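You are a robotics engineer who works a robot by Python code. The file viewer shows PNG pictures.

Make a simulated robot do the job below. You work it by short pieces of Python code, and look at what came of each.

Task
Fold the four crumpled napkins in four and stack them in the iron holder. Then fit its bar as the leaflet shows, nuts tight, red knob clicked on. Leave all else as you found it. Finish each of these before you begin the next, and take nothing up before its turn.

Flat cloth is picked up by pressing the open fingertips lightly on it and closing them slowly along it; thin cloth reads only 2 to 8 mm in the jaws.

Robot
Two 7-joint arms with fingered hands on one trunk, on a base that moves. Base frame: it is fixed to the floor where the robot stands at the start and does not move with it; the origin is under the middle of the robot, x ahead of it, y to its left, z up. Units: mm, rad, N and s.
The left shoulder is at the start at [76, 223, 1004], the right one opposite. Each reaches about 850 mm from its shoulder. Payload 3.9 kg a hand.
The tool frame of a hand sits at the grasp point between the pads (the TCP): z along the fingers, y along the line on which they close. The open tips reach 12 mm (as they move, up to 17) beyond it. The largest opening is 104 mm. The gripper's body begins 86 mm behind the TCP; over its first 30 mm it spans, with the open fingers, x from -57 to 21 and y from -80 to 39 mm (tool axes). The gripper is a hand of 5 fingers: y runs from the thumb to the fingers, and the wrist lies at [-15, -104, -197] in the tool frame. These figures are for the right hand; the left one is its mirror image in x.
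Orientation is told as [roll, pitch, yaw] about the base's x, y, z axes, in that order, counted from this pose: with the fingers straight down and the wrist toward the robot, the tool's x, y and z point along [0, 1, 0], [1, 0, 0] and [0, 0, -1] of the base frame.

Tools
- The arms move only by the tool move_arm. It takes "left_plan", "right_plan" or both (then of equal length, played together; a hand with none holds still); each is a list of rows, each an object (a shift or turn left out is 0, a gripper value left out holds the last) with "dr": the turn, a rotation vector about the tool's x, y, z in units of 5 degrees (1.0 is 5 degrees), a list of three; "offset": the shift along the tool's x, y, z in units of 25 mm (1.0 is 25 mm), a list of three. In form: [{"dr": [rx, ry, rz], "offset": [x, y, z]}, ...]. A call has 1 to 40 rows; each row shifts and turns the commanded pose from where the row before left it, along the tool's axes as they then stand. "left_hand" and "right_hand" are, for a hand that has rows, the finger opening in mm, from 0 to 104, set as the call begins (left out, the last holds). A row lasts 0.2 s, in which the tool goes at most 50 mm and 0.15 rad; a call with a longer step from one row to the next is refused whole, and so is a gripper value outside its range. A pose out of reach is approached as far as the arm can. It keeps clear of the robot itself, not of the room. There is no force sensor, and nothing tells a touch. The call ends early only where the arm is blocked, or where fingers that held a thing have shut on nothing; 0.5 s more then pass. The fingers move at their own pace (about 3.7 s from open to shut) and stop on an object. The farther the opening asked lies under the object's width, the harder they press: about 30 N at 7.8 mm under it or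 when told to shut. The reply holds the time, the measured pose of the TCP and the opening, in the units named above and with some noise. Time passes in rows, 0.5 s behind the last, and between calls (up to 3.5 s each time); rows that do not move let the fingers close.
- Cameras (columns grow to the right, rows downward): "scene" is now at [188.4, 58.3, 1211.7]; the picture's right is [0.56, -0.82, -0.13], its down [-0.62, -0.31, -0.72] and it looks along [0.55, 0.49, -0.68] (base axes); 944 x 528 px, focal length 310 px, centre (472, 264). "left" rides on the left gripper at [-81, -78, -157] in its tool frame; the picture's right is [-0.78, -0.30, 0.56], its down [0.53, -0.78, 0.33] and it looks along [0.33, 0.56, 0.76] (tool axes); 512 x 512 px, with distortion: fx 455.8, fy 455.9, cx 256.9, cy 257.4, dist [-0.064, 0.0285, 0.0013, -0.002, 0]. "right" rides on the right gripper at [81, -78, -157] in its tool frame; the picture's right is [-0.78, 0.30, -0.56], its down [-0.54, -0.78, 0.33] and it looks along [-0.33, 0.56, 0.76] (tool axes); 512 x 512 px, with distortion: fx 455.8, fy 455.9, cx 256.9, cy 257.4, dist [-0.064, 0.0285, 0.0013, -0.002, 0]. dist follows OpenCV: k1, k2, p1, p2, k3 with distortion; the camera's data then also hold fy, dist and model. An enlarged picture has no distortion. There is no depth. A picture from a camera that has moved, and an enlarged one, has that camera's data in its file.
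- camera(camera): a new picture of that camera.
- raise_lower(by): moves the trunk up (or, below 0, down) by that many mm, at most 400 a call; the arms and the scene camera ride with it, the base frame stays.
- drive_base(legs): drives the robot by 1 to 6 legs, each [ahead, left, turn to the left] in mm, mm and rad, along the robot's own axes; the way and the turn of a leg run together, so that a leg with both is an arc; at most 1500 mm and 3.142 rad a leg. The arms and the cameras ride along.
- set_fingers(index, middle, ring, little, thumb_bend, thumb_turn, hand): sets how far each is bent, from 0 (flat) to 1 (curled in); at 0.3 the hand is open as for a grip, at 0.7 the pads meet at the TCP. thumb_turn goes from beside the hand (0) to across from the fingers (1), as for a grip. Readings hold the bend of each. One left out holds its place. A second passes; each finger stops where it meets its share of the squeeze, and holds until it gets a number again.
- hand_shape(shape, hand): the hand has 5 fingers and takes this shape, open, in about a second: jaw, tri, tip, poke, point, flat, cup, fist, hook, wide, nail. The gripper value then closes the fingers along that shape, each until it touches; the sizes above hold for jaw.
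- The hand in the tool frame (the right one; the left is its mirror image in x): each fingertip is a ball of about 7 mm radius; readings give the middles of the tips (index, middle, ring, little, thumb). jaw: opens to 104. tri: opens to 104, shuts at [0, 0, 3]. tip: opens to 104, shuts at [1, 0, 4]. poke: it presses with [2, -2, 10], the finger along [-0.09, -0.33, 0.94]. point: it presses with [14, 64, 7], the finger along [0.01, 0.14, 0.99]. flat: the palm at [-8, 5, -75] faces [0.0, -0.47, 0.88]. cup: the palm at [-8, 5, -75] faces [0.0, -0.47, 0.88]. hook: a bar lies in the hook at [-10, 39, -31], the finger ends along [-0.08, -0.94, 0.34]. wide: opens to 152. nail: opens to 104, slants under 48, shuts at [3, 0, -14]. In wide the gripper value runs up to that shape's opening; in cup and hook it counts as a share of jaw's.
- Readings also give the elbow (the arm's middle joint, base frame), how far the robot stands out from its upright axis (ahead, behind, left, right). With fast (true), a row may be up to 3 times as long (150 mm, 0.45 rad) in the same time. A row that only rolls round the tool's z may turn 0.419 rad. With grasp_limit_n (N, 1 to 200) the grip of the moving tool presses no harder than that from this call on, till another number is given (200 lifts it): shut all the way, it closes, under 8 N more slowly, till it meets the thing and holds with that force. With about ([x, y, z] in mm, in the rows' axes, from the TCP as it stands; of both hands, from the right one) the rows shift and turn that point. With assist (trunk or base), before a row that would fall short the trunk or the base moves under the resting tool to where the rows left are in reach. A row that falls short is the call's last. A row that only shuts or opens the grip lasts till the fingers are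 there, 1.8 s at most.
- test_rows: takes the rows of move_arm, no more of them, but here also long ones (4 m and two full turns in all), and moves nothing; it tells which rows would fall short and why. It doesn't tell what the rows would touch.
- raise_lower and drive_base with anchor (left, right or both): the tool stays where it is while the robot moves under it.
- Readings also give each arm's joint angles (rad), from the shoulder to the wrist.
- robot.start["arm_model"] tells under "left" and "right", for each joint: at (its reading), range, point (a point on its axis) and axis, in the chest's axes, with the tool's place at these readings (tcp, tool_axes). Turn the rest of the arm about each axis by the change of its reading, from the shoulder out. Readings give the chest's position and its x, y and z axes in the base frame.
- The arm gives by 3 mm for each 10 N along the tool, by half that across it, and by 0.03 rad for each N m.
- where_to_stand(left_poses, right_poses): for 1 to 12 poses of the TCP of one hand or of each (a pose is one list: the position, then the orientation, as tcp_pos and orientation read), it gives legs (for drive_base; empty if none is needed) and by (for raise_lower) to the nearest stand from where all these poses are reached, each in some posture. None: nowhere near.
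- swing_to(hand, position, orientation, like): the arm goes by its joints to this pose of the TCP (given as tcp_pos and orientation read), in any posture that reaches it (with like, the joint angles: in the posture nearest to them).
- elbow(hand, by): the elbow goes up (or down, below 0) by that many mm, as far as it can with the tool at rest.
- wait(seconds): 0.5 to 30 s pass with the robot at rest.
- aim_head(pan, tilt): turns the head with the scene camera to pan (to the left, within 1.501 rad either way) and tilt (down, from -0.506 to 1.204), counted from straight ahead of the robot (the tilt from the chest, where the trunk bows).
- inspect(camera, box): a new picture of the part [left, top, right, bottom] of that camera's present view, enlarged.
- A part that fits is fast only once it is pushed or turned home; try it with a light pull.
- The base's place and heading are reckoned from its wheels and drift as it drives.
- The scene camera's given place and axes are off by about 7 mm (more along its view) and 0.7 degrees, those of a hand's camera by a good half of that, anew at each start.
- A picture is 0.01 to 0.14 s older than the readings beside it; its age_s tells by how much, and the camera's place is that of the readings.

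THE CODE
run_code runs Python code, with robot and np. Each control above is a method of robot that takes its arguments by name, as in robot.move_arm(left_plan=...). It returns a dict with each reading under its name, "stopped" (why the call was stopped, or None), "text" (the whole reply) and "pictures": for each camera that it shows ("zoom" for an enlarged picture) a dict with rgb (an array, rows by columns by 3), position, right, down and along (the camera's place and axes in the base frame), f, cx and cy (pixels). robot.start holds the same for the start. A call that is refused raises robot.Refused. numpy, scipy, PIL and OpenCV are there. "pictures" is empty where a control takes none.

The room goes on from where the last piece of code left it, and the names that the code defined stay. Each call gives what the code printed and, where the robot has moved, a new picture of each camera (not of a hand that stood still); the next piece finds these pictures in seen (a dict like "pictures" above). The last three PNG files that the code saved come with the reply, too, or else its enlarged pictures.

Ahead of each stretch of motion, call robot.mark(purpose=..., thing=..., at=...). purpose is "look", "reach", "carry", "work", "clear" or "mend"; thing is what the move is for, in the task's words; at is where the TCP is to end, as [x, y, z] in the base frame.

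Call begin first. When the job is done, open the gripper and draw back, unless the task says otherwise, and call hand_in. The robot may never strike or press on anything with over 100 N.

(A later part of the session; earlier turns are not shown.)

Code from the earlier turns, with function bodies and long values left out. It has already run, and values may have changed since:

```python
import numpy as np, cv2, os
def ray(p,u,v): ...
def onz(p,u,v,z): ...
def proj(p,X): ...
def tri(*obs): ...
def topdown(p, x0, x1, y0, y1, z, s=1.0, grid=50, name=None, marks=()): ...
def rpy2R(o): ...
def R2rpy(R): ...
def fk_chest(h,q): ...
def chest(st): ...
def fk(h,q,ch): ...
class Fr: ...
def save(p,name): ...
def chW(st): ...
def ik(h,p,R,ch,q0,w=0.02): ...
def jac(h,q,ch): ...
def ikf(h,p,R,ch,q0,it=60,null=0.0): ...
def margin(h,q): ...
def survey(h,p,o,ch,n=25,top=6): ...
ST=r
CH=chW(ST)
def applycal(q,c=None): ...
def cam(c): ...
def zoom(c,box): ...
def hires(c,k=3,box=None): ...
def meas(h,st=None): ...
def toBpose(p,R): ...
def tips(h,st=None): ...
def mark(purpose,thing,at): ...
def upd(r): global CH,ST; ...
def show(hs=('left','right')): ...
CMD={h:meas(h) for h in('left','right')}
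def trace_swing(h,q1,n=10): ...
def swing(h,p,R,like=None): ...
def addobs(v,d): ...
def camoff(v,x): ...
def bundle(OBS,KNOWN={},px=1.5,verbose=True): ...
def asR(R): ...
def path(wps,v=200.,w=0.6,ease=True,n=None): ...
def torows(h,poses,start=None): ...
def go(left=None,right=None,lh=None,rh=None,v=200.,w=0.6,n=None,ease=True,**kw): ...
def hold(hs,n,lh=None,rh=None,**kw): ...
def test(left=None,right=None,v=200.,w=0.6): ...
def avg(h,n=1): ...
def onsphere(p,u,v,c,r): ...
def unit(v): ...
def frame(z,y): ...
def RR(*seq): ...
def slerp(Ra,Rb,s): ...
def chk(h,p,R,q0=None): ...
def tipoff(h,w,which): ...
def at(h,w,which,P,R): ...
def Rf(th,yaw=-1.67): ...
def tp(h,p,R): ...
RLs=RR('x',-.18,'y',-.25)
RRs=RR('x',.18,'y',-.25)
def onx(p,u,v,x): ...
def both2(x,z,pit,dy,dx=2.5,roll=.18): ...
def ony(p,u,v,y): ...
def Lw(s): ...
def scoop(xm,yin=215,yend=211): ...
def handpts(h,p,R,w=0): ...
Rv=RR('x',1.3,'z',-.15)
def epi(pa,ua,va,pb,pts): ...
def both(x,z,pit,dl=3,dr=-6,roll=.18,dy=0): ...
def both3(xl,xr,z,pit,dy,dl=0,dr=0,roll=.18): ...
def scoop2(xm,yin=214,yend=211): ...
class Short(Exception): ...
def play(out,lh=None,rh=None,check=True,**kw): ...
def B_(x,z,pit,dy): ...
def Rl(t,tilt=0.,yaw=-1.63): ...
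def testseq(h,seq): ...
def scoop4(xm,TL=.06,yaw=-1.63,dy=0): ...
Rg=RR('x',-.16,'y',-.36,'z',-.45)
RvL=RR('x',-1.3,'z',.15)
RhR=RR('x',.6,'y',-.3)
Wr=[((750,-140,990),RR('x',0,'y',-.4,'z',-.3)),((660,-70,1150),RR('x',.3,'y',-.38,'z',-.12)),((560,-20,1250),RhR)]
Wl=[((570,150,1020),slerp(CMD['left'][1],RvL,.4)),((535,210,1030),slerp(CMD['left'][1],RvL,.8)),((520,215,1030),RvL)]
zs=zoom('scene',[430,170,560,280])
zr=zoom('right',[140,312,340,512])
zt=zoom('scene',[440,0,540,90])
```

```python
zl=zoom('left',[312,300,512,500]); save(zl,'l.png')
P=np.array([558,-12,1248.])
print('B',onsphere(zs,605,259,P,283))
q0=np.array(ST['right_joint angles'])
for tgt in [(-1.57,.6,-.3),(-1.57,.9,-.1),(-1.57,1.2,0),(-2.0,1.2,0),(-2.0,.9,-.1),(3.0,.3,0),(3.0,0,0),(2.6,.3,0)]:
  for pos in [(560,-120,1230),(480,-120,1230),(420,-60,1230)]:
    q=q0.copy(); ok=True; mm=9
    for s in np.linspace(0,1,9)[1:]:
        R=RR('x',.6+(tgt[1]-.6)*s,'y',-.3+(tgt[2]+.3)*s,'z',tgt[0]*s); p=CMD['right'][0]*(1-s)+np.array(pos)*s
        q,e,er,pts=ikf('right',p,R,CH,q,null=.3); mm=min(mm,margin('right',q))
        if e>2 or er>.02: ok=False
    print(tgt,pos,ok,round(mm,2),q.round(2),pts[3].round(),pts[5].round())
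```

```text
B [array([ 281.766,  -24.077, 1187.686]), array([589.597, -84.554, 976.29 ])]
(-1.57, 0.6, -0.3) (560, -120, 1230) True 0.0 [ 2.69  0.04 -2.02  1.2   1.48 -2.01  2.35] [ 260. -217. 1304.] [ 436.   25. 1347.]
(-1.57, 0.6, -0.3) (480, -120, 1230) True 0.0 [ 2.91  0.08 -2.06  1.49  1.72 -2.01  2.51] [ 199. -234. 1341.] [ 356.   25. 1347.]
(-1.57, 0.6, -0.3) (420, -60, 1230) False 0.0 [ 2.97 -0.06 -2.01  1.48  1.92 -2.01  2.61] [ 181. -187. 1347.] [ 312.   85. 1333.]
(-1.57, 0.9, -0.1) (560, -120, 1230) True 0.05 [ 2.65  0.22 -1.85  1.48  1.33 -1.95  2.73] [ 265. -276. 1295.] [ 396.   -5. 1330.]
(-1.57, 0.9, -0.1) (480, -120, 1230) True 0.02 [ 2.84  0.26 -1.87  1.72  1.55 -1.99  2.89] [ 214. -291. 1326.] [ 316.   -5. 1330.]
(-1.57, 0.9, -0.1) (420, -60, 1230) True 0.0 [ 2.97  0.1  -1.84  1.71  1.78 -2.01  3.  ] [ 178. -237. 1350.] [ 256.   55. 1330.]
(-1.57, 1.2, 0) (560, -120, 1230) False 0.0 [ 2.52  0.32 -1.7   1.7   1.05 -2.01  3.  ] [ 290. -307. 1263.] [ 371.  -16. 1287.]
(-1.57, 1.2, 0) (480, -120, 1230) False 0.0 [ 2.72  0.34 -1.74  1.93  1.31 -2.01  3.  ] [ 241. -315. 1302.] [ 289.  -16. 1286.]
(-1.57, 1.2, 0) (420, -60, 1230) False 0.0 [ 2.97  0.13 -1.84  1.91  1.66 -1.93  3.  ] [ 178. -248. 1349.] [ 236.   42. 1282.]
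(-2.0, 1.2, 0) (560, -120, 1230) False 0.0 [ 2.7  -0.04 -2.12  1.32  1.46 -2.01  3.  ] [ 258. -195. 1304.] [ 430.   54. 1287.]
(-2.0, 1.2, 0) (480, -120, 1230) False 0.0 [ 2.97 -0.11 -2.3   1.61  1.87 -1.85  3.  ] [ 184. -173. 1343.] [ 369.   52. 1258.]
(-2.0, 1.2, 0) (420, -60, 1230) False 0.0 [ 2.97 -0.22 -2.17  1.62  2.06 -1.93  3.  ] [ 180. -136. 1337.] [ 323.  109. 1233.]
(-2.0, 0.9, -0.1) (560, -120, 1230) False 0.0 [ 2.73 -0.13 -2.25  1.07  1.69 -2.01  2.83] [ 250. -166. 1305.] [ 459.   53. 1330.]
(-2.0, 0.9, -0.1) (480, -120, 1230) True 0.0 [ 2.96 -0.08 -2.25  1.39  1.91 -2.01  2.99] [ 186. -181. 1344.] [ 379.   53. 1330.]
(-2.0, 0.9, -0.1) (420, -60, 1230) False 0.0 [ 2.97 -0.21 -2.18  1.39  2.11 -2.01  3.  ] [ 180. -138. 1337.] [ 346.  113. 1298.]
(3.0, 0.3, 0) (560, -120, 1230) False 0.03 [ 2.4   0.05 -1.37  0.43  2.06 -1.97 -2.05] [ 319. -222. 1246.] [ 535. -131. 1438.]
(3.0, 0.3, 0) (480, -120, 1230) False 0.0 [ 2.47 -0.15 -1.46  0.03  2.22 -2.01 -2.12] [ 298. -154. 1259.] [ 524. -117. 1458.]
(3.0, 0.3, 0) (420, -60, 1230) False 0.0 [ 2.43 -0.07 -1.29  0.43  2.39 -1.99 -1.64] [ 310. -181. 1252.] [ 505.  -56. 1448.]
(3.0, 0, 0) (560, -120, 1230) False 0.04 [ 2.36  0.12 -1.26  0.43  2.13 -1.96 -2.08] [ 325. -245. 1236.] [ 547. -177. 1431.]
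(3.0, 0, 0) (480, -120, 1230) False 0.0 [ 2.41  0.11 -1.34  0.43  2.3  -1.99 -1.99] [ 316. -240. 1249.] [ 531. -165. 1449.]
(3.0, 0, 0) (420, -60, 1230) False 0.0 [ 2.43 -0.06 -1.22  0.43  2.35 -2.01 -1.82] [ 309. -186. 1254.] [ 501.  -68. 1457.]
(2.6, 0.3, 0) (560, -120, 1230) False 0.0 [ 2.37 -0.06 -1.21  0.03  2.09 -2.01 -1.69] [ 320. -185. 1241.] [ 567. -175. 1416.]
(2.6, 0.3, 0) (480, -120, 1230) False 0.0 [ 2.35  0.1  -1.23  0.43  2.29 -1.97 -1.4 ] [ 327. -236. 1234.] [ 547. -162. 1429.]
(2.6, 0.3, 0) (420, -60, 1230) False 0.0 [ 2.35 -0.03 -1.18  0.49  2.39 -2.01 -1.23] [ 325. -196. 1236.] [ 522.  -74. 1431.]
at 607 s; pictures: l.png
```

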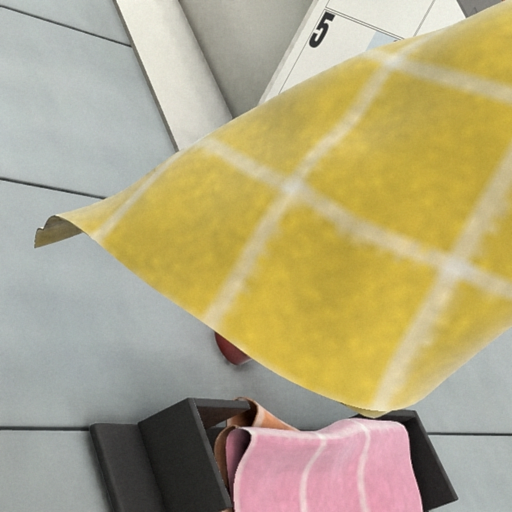

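```python
print('cross',tri((zs,425,210),(zl,455,270)),tri((zs,281,262),(zl,455,270)),tri((zs,281,262),(zl,293,187)))
print('end',tri((zs,300,428),(zl,382,408)),tri((zs,462,350),(zl,382,408)))
res=[]
for yaw in (1.8,2.1,2.4):
 for ro in (0.,.3,.6):
  for pi in (-.3,-.6):
   for pos in [(480,0,1240),(430,70,1240),(470,60,1235),(400,80,1240)]:
    q=q0.copy(); ok=True; mm=9
    for s in np.linspace(0,1,7)[1:]:
        R=RR('x',.6+(ro-.6)*s,'y',-.3+(pi+.3)*s,'z',yaw*s); p=CMD['right'][0]*(1-s)+np.array(pos)*s
        q,e,er,pts=ikf('right',p,R,CH,q,null=.3); mm=min(mm,margin('right',q))
        if e>2 or er>.02: ok=False; break
    if ok: print(yaw,ro,pi,pos,round(mm,2),q.round(2),pts[3].round(),pts[5].round())
```

```text
cross (array([ 523.997,  -19.26 , 1025.454]), [9.8, 9.8]) (array([ 508.882,   17.937, 1030.547]), [0.5, 0.5]) (array([ 548.354,   20.793, 1001.648]), [0.8, 0.8])
end (array([486.991,  12.664, 991.667]), [1.3, 1.3]) (array([503.936, -28.293, 985.918]), [15.1, 15.1])
1.8 0.0 -0.3 (480, 0, 1240) 0.23 [ 2.12  0.17 -0.82  0.83  2.12 -1.78 -0.66] [ 358. -264. 1176.] [ 530. -151. 1398.]
1.8 0.0 -0.3 (430, 70, 1240) 0.38 [ 2.1   0.1  -0.8   1.03  2.09 -1.63 -0.47] [ 363. -242. 1170.] [ 480.  -81. 1398.]
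1.8 0.0 -0.3 (470, 60, 1235) 0.31 [ 2.12  0.06 -0.82  0.83  2.07 -1.69 -0.62] [ 361. -230. 1176.] [ 520.  -91. 1393.]
1.8 0.0 -0.3 (400, 80, 1240) 0.43 [ 2.09  0.11 -0.79  1.16  2.09 -1.58 -0.36] [ 364. -246. 1166.] [ 450.  -71. 1398.]
1.8 0.0 -0.6 (480, 0, 1240) 0.39 [ 1.89  0.22 -0.56  1.04  2.09 -1.62 -0.58] [ 377. -283. 1106.] [ 539. -189. 1344.]
1.8 0.0 -0.6 (430, 70, 1240) 0.54 [ 1.86  0.14 -0.6   1.25  2.03 -1.45 -0.41] [ 382. -259. 1097.] [ 489. -119. 1344.]
1.8 0.0 -0.6 (470, 60, 1235) 0.49 [ 1.88  0.12 -0.6   1.07  2.04 -1.52 -0.54] [ 382. -252. 1105.] [ 529. -129. 1339.]
1.8 0.0 -0.6 (400, 80, 1240) 0.55 [ 1.85  0.15 -0.6   1.38  2.02 -1.4  -0.31] [ 383. -261. 1093.] [ 459. -109. 1344.]
1.8 0.3 -0.3 (430, 70, 1240) 0.17 [ 2.12 -0.04 -0.76  0.69  2.18 -1.84 -0.46] [ 359. -196. 1177.] [ 536.  -64. 1385.]
1.8 0.3 -0.3 (400, 80, 1240) 0.25 [ 2.08 -0.01 -0.76  0.89  2.2  -1.76 -0.34] [ 365. -208. 1165.] [ 506.  -54. 1385.]
1.8 0.3 -0.6 (480, 0, 1240) 0.15 [ 1.97  0.07 -0.53  0.66  2.17 -1.86 -0.58] [ 376. -236. 1134.] [ 594. -169. 1333.]
1.8 0.3 -0.6 (430, 70, 1240) 0.36 [ 1.89  0.02 -0.56  0.96  2.16 -1.64 -0.41] [ 382. -220. 1107.] [ 544.  -99. 1333.]
1.8 0.3 -0.6 (470, 60, 1235) 0.25 [ 1.96 -0.02 -0.55  0.69  2.13 -1.75 -0.57] [ 377. -206. 1129.] [ 584. -109. 1328.]
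1.8 0.3 -0.6 (400, 80, 1240) 0.44 [ 1.85  0.04 -0.57  1.13  2.16 -1.57 -0.31] [ 385. -225. 1095.] [ 514.  -89. 1333.]
1.8 0.6 -0.3 (400, 80, 1240) 0.07 [ 2.08 -0.14 -0.68  0.6   2.26 -1.94 -0.27] [ 360. -165. 1164.] [ 554.  -33. 1357.]
1.8 0.6 -0.6 (430, 70, 1240) 0.15 [ 1.94 -0.12 -0.49  0.63  2.23 -1.85 -0.38] [ 376. -176. 1122.] [ 590.  -71. 1308.]
1.8 0.6 -0.6 (400, 80, 1240) 0.27 [ 1.86 -0.08 -0.52  0.87  2.27 -1.74 -0.27] [ 382. -186. 1097.] [ 560.  -61. 1308.]
2.1 0.0 -0.3 (430, 70, 1240) 0.15 [ 2.15 -0.04 -0.79  0.71  2.2  -1.86 -0.78] [ 355. -196. 1186.] [ 523.  -59. 1398.]
2.1 0.0 -0.3 (400, 80, 1240) 0.23 [ 2.12 -0.01 -0.78  0.9   2.22 -1.78 -0.67] [ 361. -207. 1175.] [ 493.  -49. 1398.]
2.1 0.0 -0.6 (480, 0, 1240) 0.09 [ 2.02  0.05 -0.55  0.6   2.19 -1.92 -0.87] [ 372. -230. 1147.] [ 593. -163. 1344.]
2.1 0.0 -0.6 (430, 70, 1240) 0.31 [ 1.93  0.01 -0.58  0.92  2.19 -1.7  -0.69] [ 380. -215. 1119.] [ 543.  -93. 1344.]
2.1 0.0 -0.6 (470, 60, 1235) 0.19 [ 2.   -0.04 -0.56  0.63  2.15 -1.82 -0.85] [ 372. -199. 1143.] [ 583. -103. 1339.]
2.1 0.0 -0.6 (400, 80, 1240) 0.39 [ 1.89  0.02 -0.58  1.08  2.19 -1.62 -0.59] [ 383. -220. 1107.] [ 513.  -83. 1344.]
2.1 0.3 -0.6 (430, 70, 1240) 0.01 [ 2.06 -0.18 -0.49  0.42  2.2  -2.   -0.71] [ 360. -156. 1161.] [ 589.  -57. 1333.]
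2.1 0.3 -0.6 (400, 80, 1240) 0.15 [ 1.96 -0.12 -0.56  0.74  2.29 -1.85 -0.57] [ 374. -174. 1129.] [ 559.  -47. 1333.]
2.4 0.0 -0.6 (400, 80, 1240) 0.09 [ 2.   -0.14 -0.57  0.69  2.32 -1.91 -0.84] [ 369. -169. 1141.] [ 556.  -42. 1344.]
at 607 s; pictures: none, as the robot has not moved
```

```python
print('stripe1',tri((zt,489,375),(zr,246,435)))
zf=zoom('scene',[400,0,600,280]); save(zf,'z.png')
zz=zoom('scene',[450,40,540,240]); save(zz,'z2.png')
```

```text
stripe1 (array([ 526.217,  -23.143, 1203.396]), [0.8, 0.8])
at 607 s; pictures: z.png, z2.png
```

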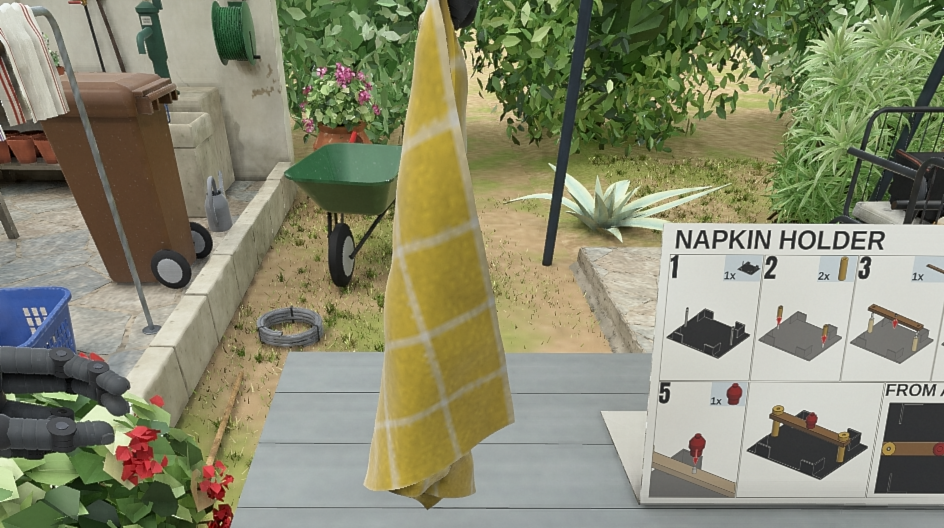

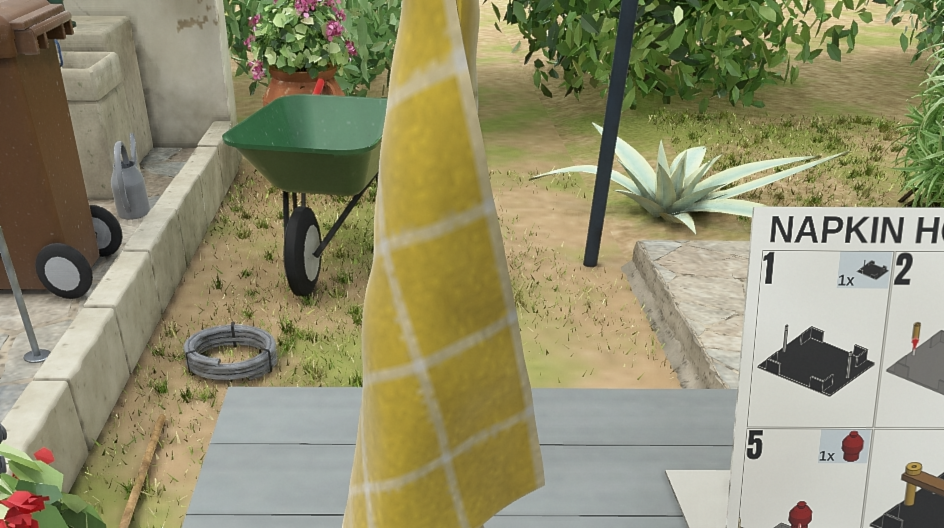

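```python
X=np.array([526.2,-23.1,1203.4])
for (u,v) in [(473,222),(492,302),(505,370),(515,421)]:
    s=onsphere(zf,u,v,X,48.5); print(s[0].round(),s[1].round()); X=min(s,key=lambda a:abs(a[0]-(X[0]-5)))
zr=zoom('right',[200,320,300,420]); save(zr,'r.png')
zt=zoom('scene',[460,0,520,60]); save(zt,'t.png')
```

```text
[ 502.  -31. 1162.] [ 523.  -33. 1156.]
[ 486.  -43. 1126.] [ 524.  -47. 1110.]
[ 481.  -53. 1087.] [ 524.  -60. 1063.]
[ 476.  -62. 1055.] [ 532.  -73. 1017.]
at 607 s; pictures: r.png, t.png
```

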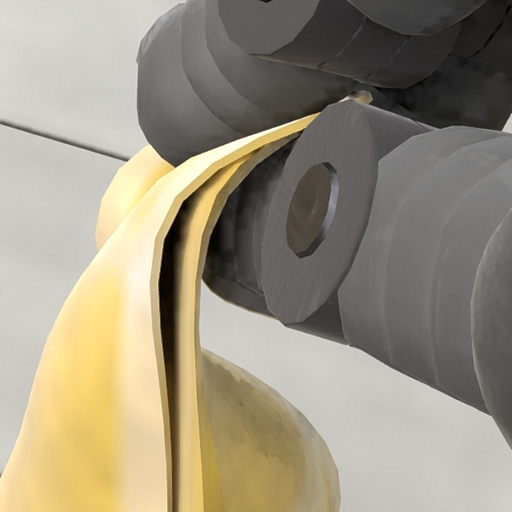

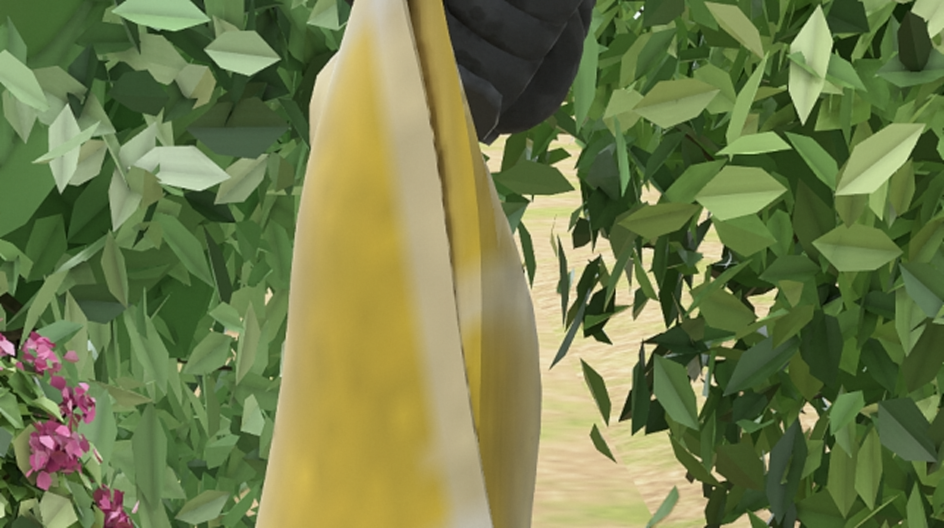

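```python
Wr=[((505,15,1255),RR('x',.45,'y',-.35,'z',.75)),((455,50,1255),RR('x',.28,'y',-.42,'z',1.5)),((425,70,1250),RR('x',.12,'y',-.47,'z',2.12))]
RvL2=RR('x',-1.25,'z',-.5)
Wl=[((527,220,1030),slerp(RvL,RvL2,.33)),((535,222,1030),slerp(RvL,RvL2,.67)),((540,222,1030),RvL2)]
test(left=Wl,right=Wr)
go(left=Wl,right=Wr,w=.6)
show()
zs=zoom('scene',[290,60,520,400]); save(zs,'z.png')
```

```text
18 rows: every row is in reach
left fingertips at the last pose, as now bent (base frame): [[567.0, 1011.0, 1037.0], [569.0, 1017.0, 1020.0], [560.0, 1083.0, 1024.0], [562.0, 1093.0, 1014.0], [525.0, 1028.0, 1029.0]]
right fingertips at the last pose, as now bent (base frame): [[453.0, 848.0, 1250.0], [465.0, 861.0, 1249.0], [508.0, 851.0, 1306.0], [519.0, 858.0, 1308.0], [465.0, 851.0, 1247.0]]
left p [ 539.8  222.5 1029.8] rpy [-1.25   0.005 -0.496] err [-0.2  0.5 -0.2] [0.002 0.004 0.004] w 29.5 q [ 1.52  1.01 -1.1   1.31  2.58 -1.24  0.16] elb [ 247.  492. 1012.]
right p [ 424.6   70.1 1252.2] rpy [ 0.122 -0.476  2.124] err [-0.4  0.1  2.2] [0.004 0.005 0.005] w 0.0 q [ 2.14 -0.04 -0.86  0.62  2.44 -1.85 -0.78] elb [ 356. -195. 1184.]
at 611 s; pictures: scene, right, left, z.png
```

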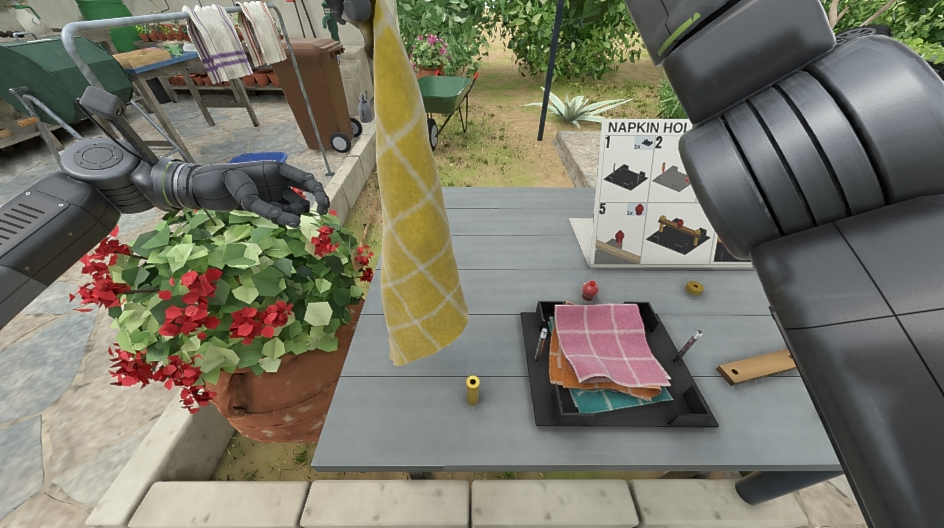

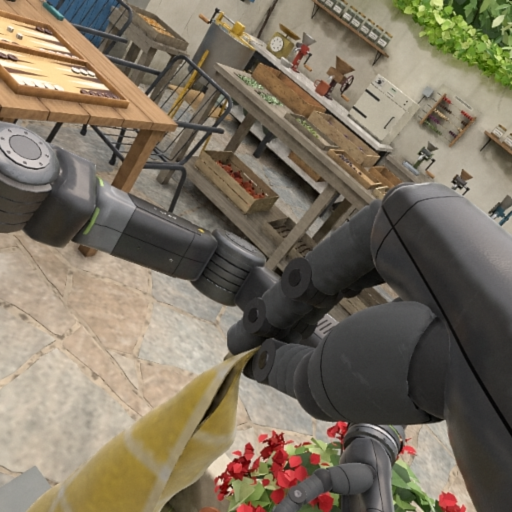

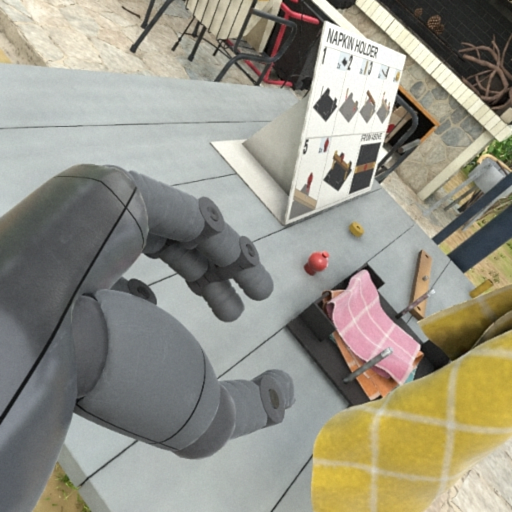

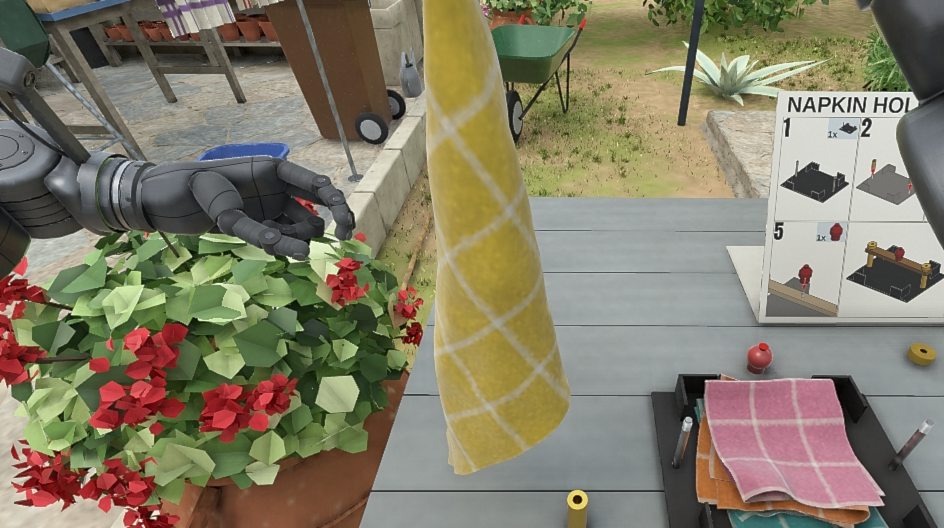

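```python
zl=zoom('left',[352,240,512,400]); save(zl,'l.png')
lf=cam('left'); print(lf['position'] if 'position' in lf else lf.keys())
t=tips('right'); P=(t[0]+t[4])/2; print(P)
print(onsphere(lf,418,324,P,240))
zr=zoom('right',[0,312,300,512]); save(zr,'r.png')
```

```text
[ 529.119  366.697 1157.799]
[ 420.782   67.912 1249.309]
[array([ 507.746,  227.916, 1092.99 ]), array([ 482.844,   66.219, 1017.479])]
at 613 s; pictures: l.png, r.png
```

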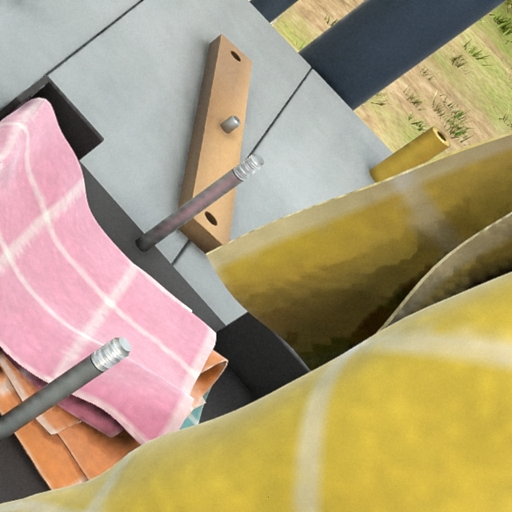

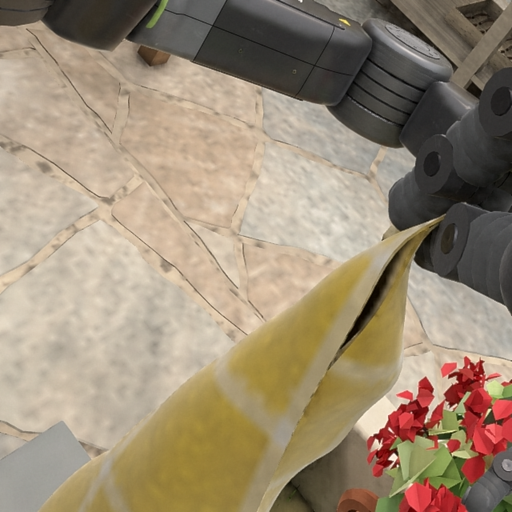

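```python
lfA=zl
mark('reach','yellow napkin',(480,62,1030))
RL3=RR('x',-1.3,'z',-.55)
W=[((513,122,1032),RL3)]
test(left=W+[((478,60,1030),RL3)])
go(left=W,v=150)
show(['left'])
zl=zoom('left',[232,220,512,500]); save(zl,'l.png')
zs=zoom('scene',[320,130,500,330]); save(zs,'z.png')
```

```text
6 rows: every row is in reach
left fingertips at the last pose, as now bent (base frame): [[535.0, 840.0, 1037.0], [537.0, 845.0, 1020.0], [531.0, 912.0, 1021.0], [534.0, 921.0, 1011.0], [494.0, 859.0, 1029.0]]
left p [ 512.5  122.7 1032.3] rpy [-1.302  0.    -0.552] err [-0.5  0.7  0.3] [-0.002  0.001 -0.002] w 29.5 q [ 1.48  0.94 -1.09  1.55  2.53 -1.01  0.29] elb [263. 478. 998.]
at 614 s; pictures: scene, left, l.png, z.png
```

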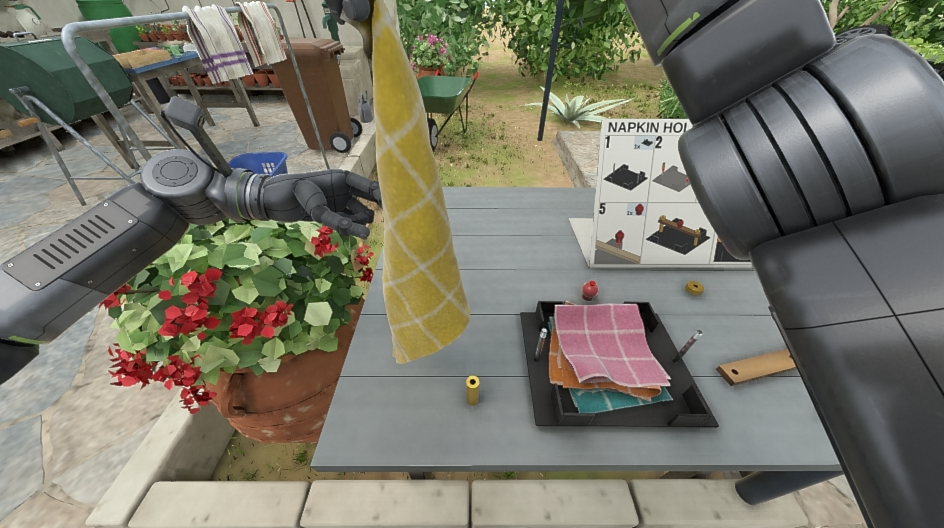

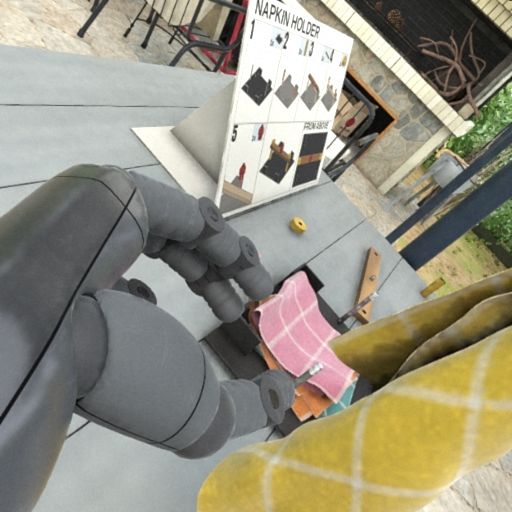

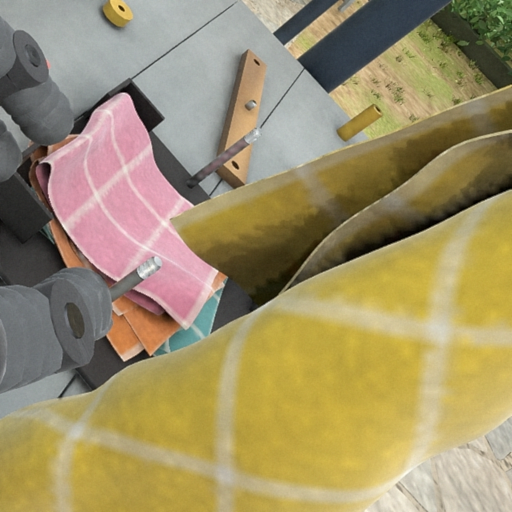

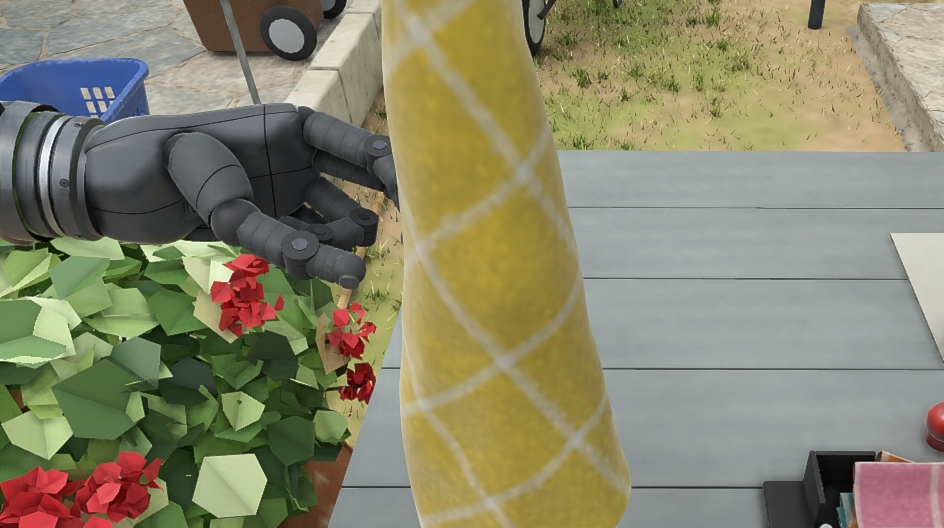

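```python
B=tri((lfA,207,253),(zl,169,219)); print('B',B)
print('stripe',tri((lfA,400,174),(zl,302,166)))
print('stripe in',tri((lfA,447,240),(zl,340,213)))
print('bulge cross',tri((lfA,335,358),(zl,250,312)))
for (u,v) in [(190,247),(215,268),(240,285)]:
    print((u,v),epi(zl,u,v,lfA,[(207,253),(225,285),(247,311),(280,340),(310,370)]))
print(onsphere(zl,169,219,P,240))
print(tips('left')[[0,1,4]].round(1))
```

```text
B (array([ 483.019,   45.111, 1009.919]), [1.0, 1.0])
stripe (array([ 471.476,   36.847, 1053.58 ]), [0.4, 0.4])
stripe in (array([ 450.37 ,   21.836, 1046.25 ]), [0.0, 0.0])
bulge cross (array([ 454.325,   74.9  , 1029.223]), [0.0, 0.0])
(190, 247) (array([ 471.188,   35.373, 1003.12 ]), 0.0, (227, 288))
(215, 268) (array([458.276,  23.818, 998.023]), 0.0, (259, 321))
(240, 285) (array([445.292,   9.716, 992.646]), 0.1, (289, 349))
[array([ 511.945,  266.045, 1149.147]), array([ 485.646,   58.295, 1018.441])]
[[ 528.3  106.  1040. ]
 [ 531.4  110.9 1022.8]
 [ 491.4  132.9 1031.7]]
at 614 s; pictures: none, as the robot has not moved
```

```python
RL3=RR('x',-1.35,'z',-.7)
W=[at('left',29.5,'t',(490,85,1026),RL3),at('left',29.5,'t',(464,51,1022),RL3)]
go(left=W,v=[90,60])
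show(['left']); print(tips('left')[[0,1,4]].round(1))
zl=zoom('left',[150,220,430,500]); save(zl,'l.png')
```

```text
left p [ 483.5   38.6 1022.5] rpy [-1.354  0.002 -0.695] err [ 0.  -0.2 -0.2] [-0.002  0.004  0.005] w 29.5 q [ 1.41  0.77 -1.05  1.61  2.47 -0.97  0.35] elb [298. 439. 973.]
[[ 497.    20.2 1030.5]
 [ 500.2   23.9 1013. ]
 [ 464.1   51.8 1022. ]]
at 616 s; pictures: scene, left, l.png
```

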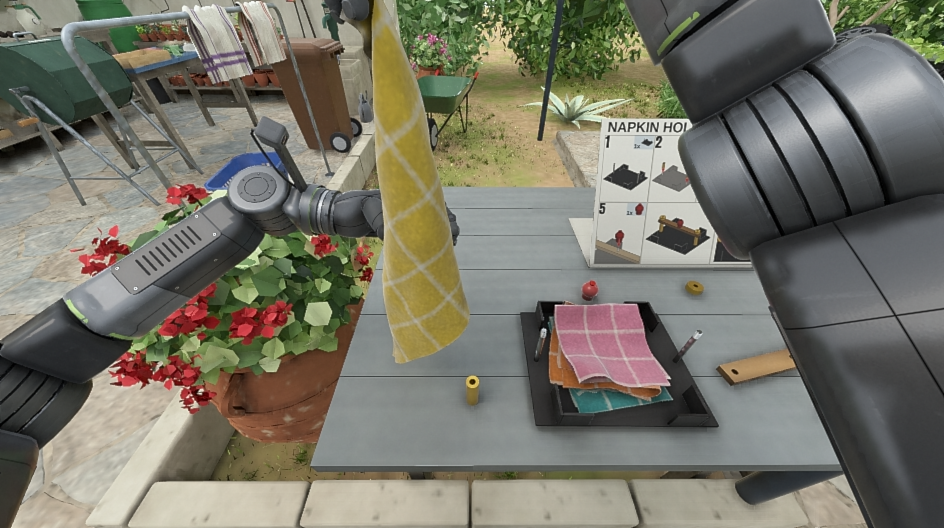

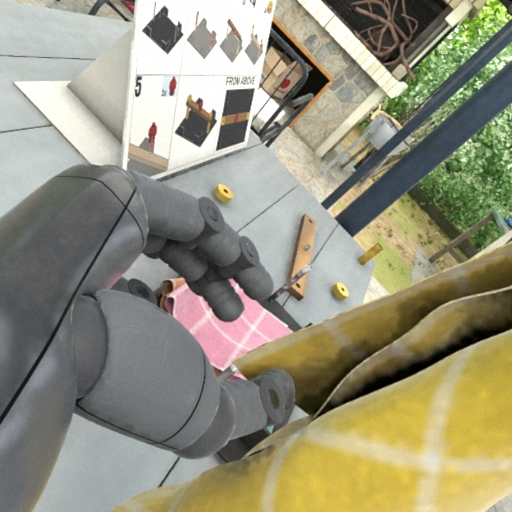

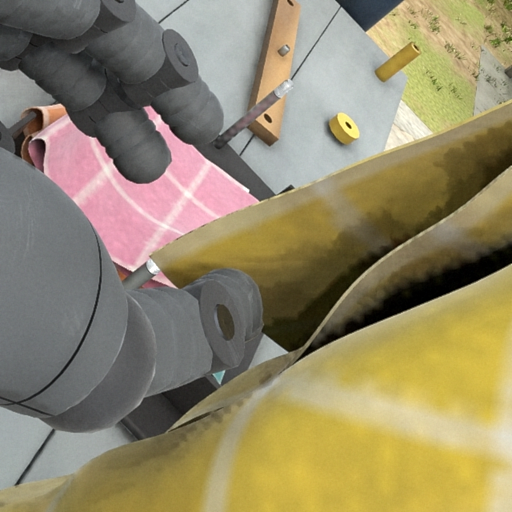

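```python
zl_prev=zl
B=tri((lfA,207,253),(zl,150,256)); print('B',B)
print('stripe',tri((lfA,400,174),(zl,322,183)))
p,R=CMD['left']; print('in tool',(R.T@(B[0]-p)).round(1))
```

```text
B (array([ 481.77 ,   41.67 , 1008.131]), [0.2, 0.2])
stripe (array([ 471.324,   39.535, 1054.449]), [0.2, 0.2])
in tool [14.5 -3.1  2.1]
at 616 s; pictures: none, as the robot has not moved
```

```python
p,R=CMD['left']
p1=p+R@np.array([1.5,0,12.])
go(left=[(p1,R)],n=2)
save(zoom('left',[150,220,430,500]),'l0.png')
rows=[(p1+R@np.array([0,-s,0]),R) for s in (2,4,6,7.5,8,8)]
play({'left':rows},lh=0,grasp_limit_n=12)
if ST['left_width']>6: hold(['left'],1)
show(['left']); print(tips('left')[[0,1,4]].round(1))
zl=zoom('left',[150,220,430,500]); save(zl,'l.png')
```

```text
left p [ 469.5   35.3 1018.6] rpy [-1.354  0.    -0.695] err [-0.5  0.  -0. ] [-0.003  0.003  0.005] w 0.0 q [ 1.39  0.79 -1.05  1.67  2.46 -0.93  0.37] elb [292. 444. 970.]
[[ 469.6   25.5 1027.2]
 [ 472.6   28.2 1008.3]
 [ 463.3   36.3 1017.8]]
at 619 s; pictures: scene, left, l0.png, l.png
```

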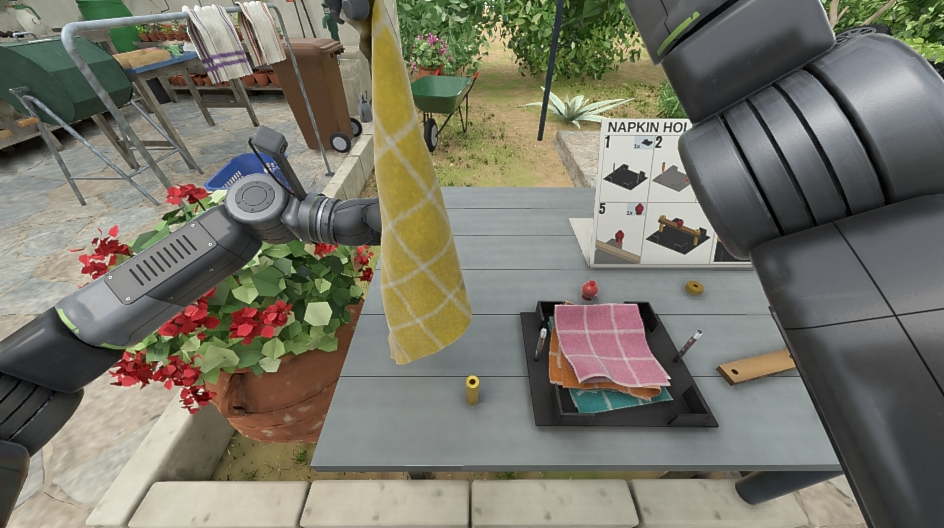

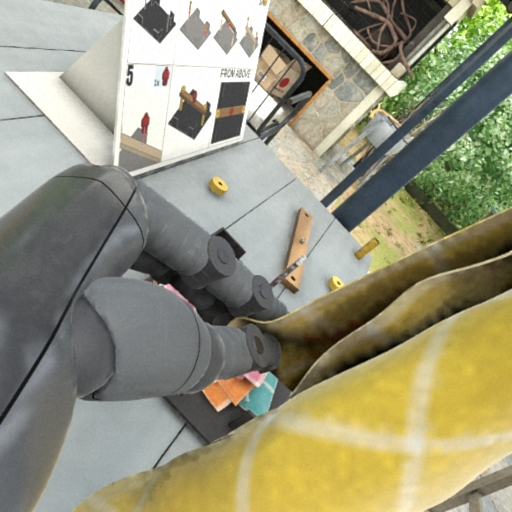

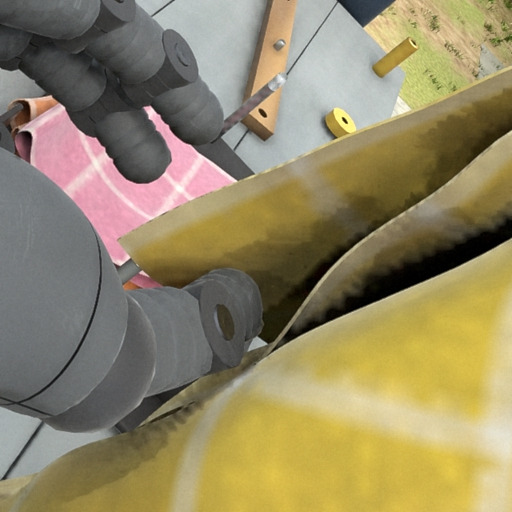

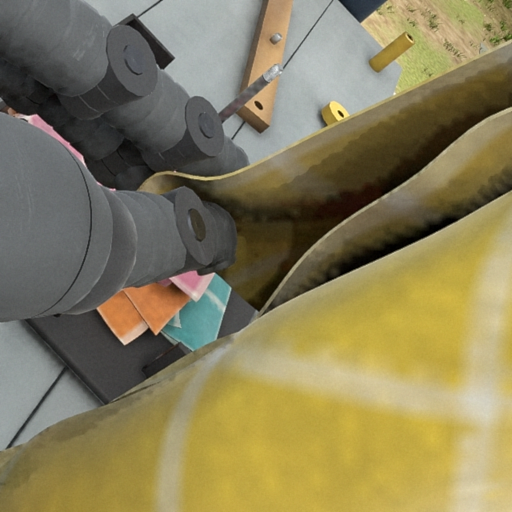

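```python
print(R2rpy(RLs),R2rpy(RRs))
mark('work','yellow napkin',(512,196,1148))
Wr=[((455,35,1255),RR('x',.28,'y',-.42,'z',1.5)),((488,0,1238),RR('x',.5,'y',-.3,'z',.8)),((508,-32,1192),slerp(RR('x',.5,'y',-.3,'z',.8),RRs,.7)),((512,-39,1148),RRs)]
Wl=[((518,105,1050),slerp(RL3,RLs,.3)),((525,165,1100),slerp(RL3,RLs,.62)),((515,190,1138),slerp(RL3,RLs,.9)),((512,196,1148),RLs)]
out=path({'left':Wl,'right':Wr},150,.55)
print(len(out['left']),[round(float(np.linalg.norm(a[0]-b[0]))) for a,b in zip(out['left'],out['right'])])
play(out)
show()
zs=zoom('scene',[260,40,600,340]); save(zs,'z.png')
```

```text
[-0.18 -0.25  0.  ] [ 0.18 -0.25  0.  ]
21 [236, 233, 231, 229, 227, 225, 223, 221, 219, 218, 218, 218, 219, 221, 222, 224, 226, 229, 231, 233, 235]
left p [ 512.   196.1 1148.7] rpy [-0.181 -0.25  -0.002] err [0.  0.1 0.7] [-0.001  0.    -0.002] w 0.0 q [ 2.27  0.93 -1.31  1.89  1.43 -1.48  1.03] elb [ 241.  476. 1153.]
right p [ 512.5  -38.6 1150.1] rpy [ 0.183 -0.25   0.001] err [0.5 0.4 2.1] [0.003 0.    0.002] w 0.0 q [ 2.47  0.54 -1.56  1.8   1.44 -1.38  1.37] elb [ 280. -372. 1236.]
at 624 s; pictures: scene, right, left, z.png
```

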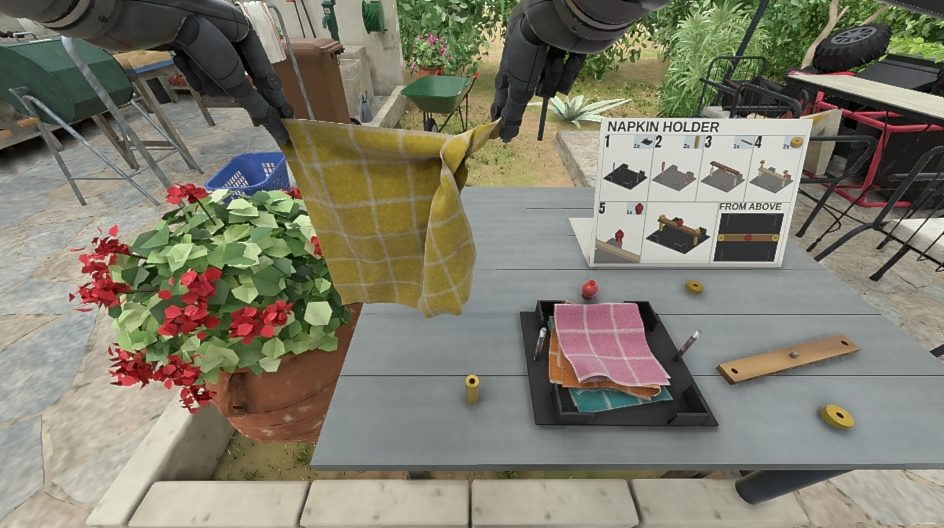

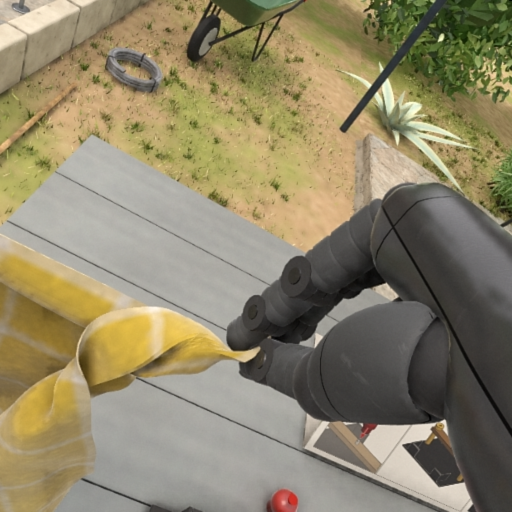

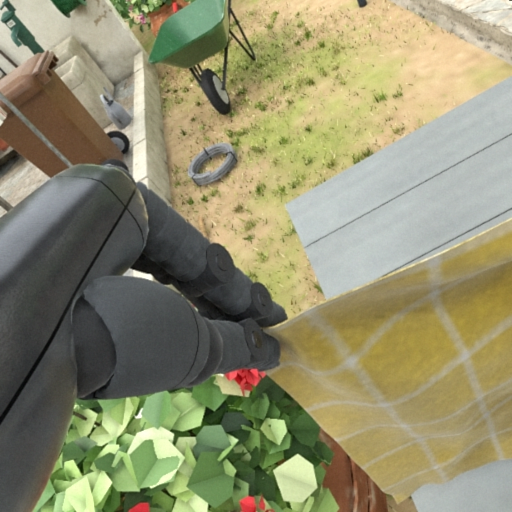

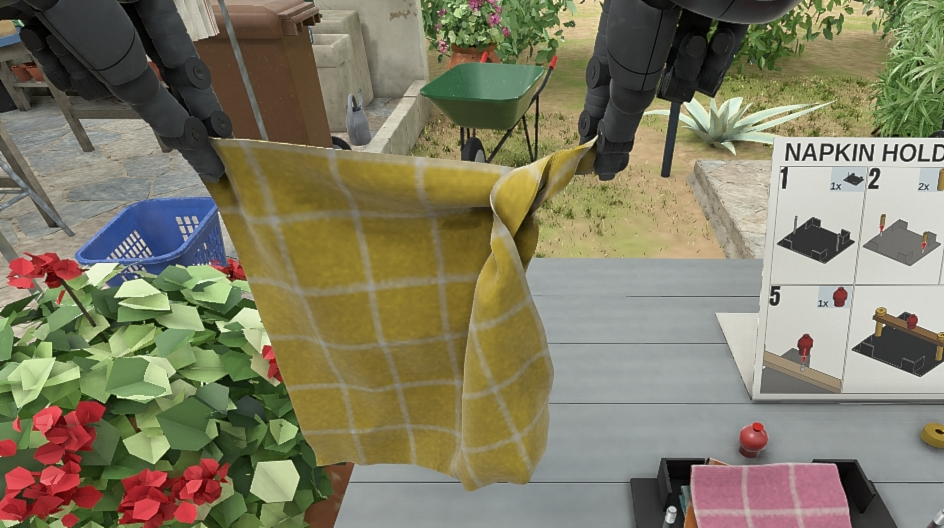

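```python
zs=zoom('scene',[410,95,530,205]); save(zs,'z.png')
zr=zoom('right',[30,250,290,510]); save(zr,'r.png')
zs2=zoom('scene',[400,170,510,330]); save(zs2,'z2.png')
```

```text
at 627 s; pictures: z.png, r.png, z2.png
```

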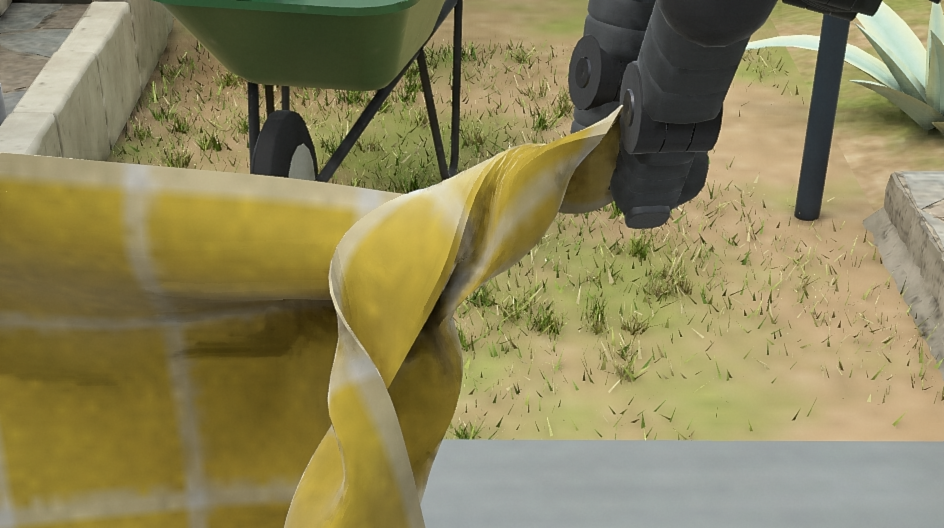

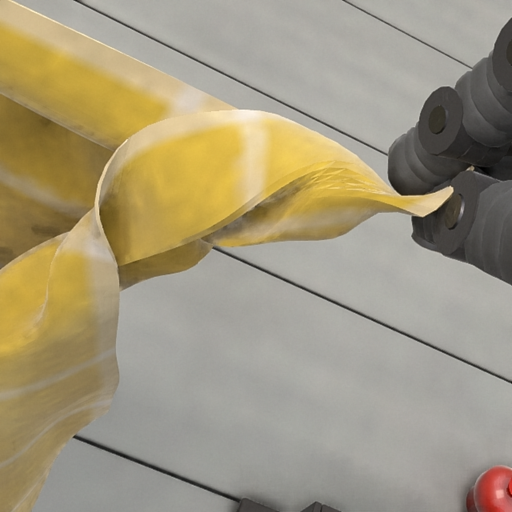

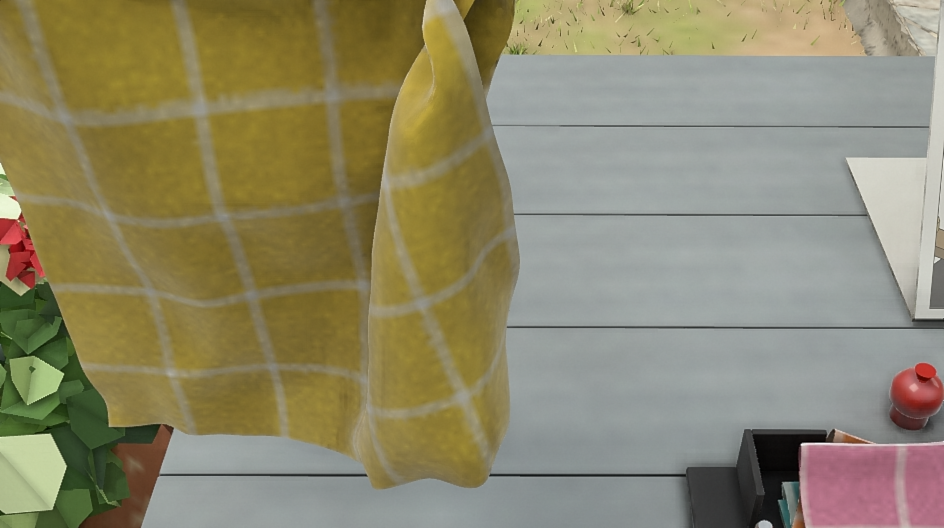

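```python
mark('mend','yellow napkin',(515,-30,1010))
RhL=RR('x',.3,'y',-.12)
Wl=[((515,180,1205),slerp(RLs,RhL,.5)),((520,155,1250),RhL)]
Wr=[((514,-18,1092),slerp(RRs,Rv,.5)),((518,62,1042),Rv)]
out=path({'left':Wl,'right':Wr},130,.55)
print(len(out['left']),[round(float(np.linalg.norm(a[0]-b[0]))) for a,b in zip(out['left'],out['right'])])
play(out)
hold(['right'],3,rh=28)
go(right=[((512,-20,1015),Rv)],v=130)
show()
zs=zoom('scene',[240,0,520,340]); save(zs,'z.png')
```

```text
12 [234, 232, 230, 228, 228, 228, 228, 227, 225, 225, 226, 228]
left p [ 520.   154.9 1249.8] rpy [ 0.3   -0.124 -0.002] err [ 0.  -0.1 -0.2] [-0.    -0.004 -0.002] w 0.0 q [ 2.54  0.42 -1.46  1.34  1.4  -1.87  0.7 ] elb [ 274.  338. 1265.]
right p [ 512.1  -18.6 1016.3] rpy [ 1.306  0.004 -0.142] err [0.1 1.4 1.3] [0.007 0.003 0.008] w 26.3 q [ 1.67  0.95 -1.44  2.21  0.55 -0.57  2.47] elb [ 268. -476. 1030.]
at 634 s; pictures: scene, right, left, z.png
```

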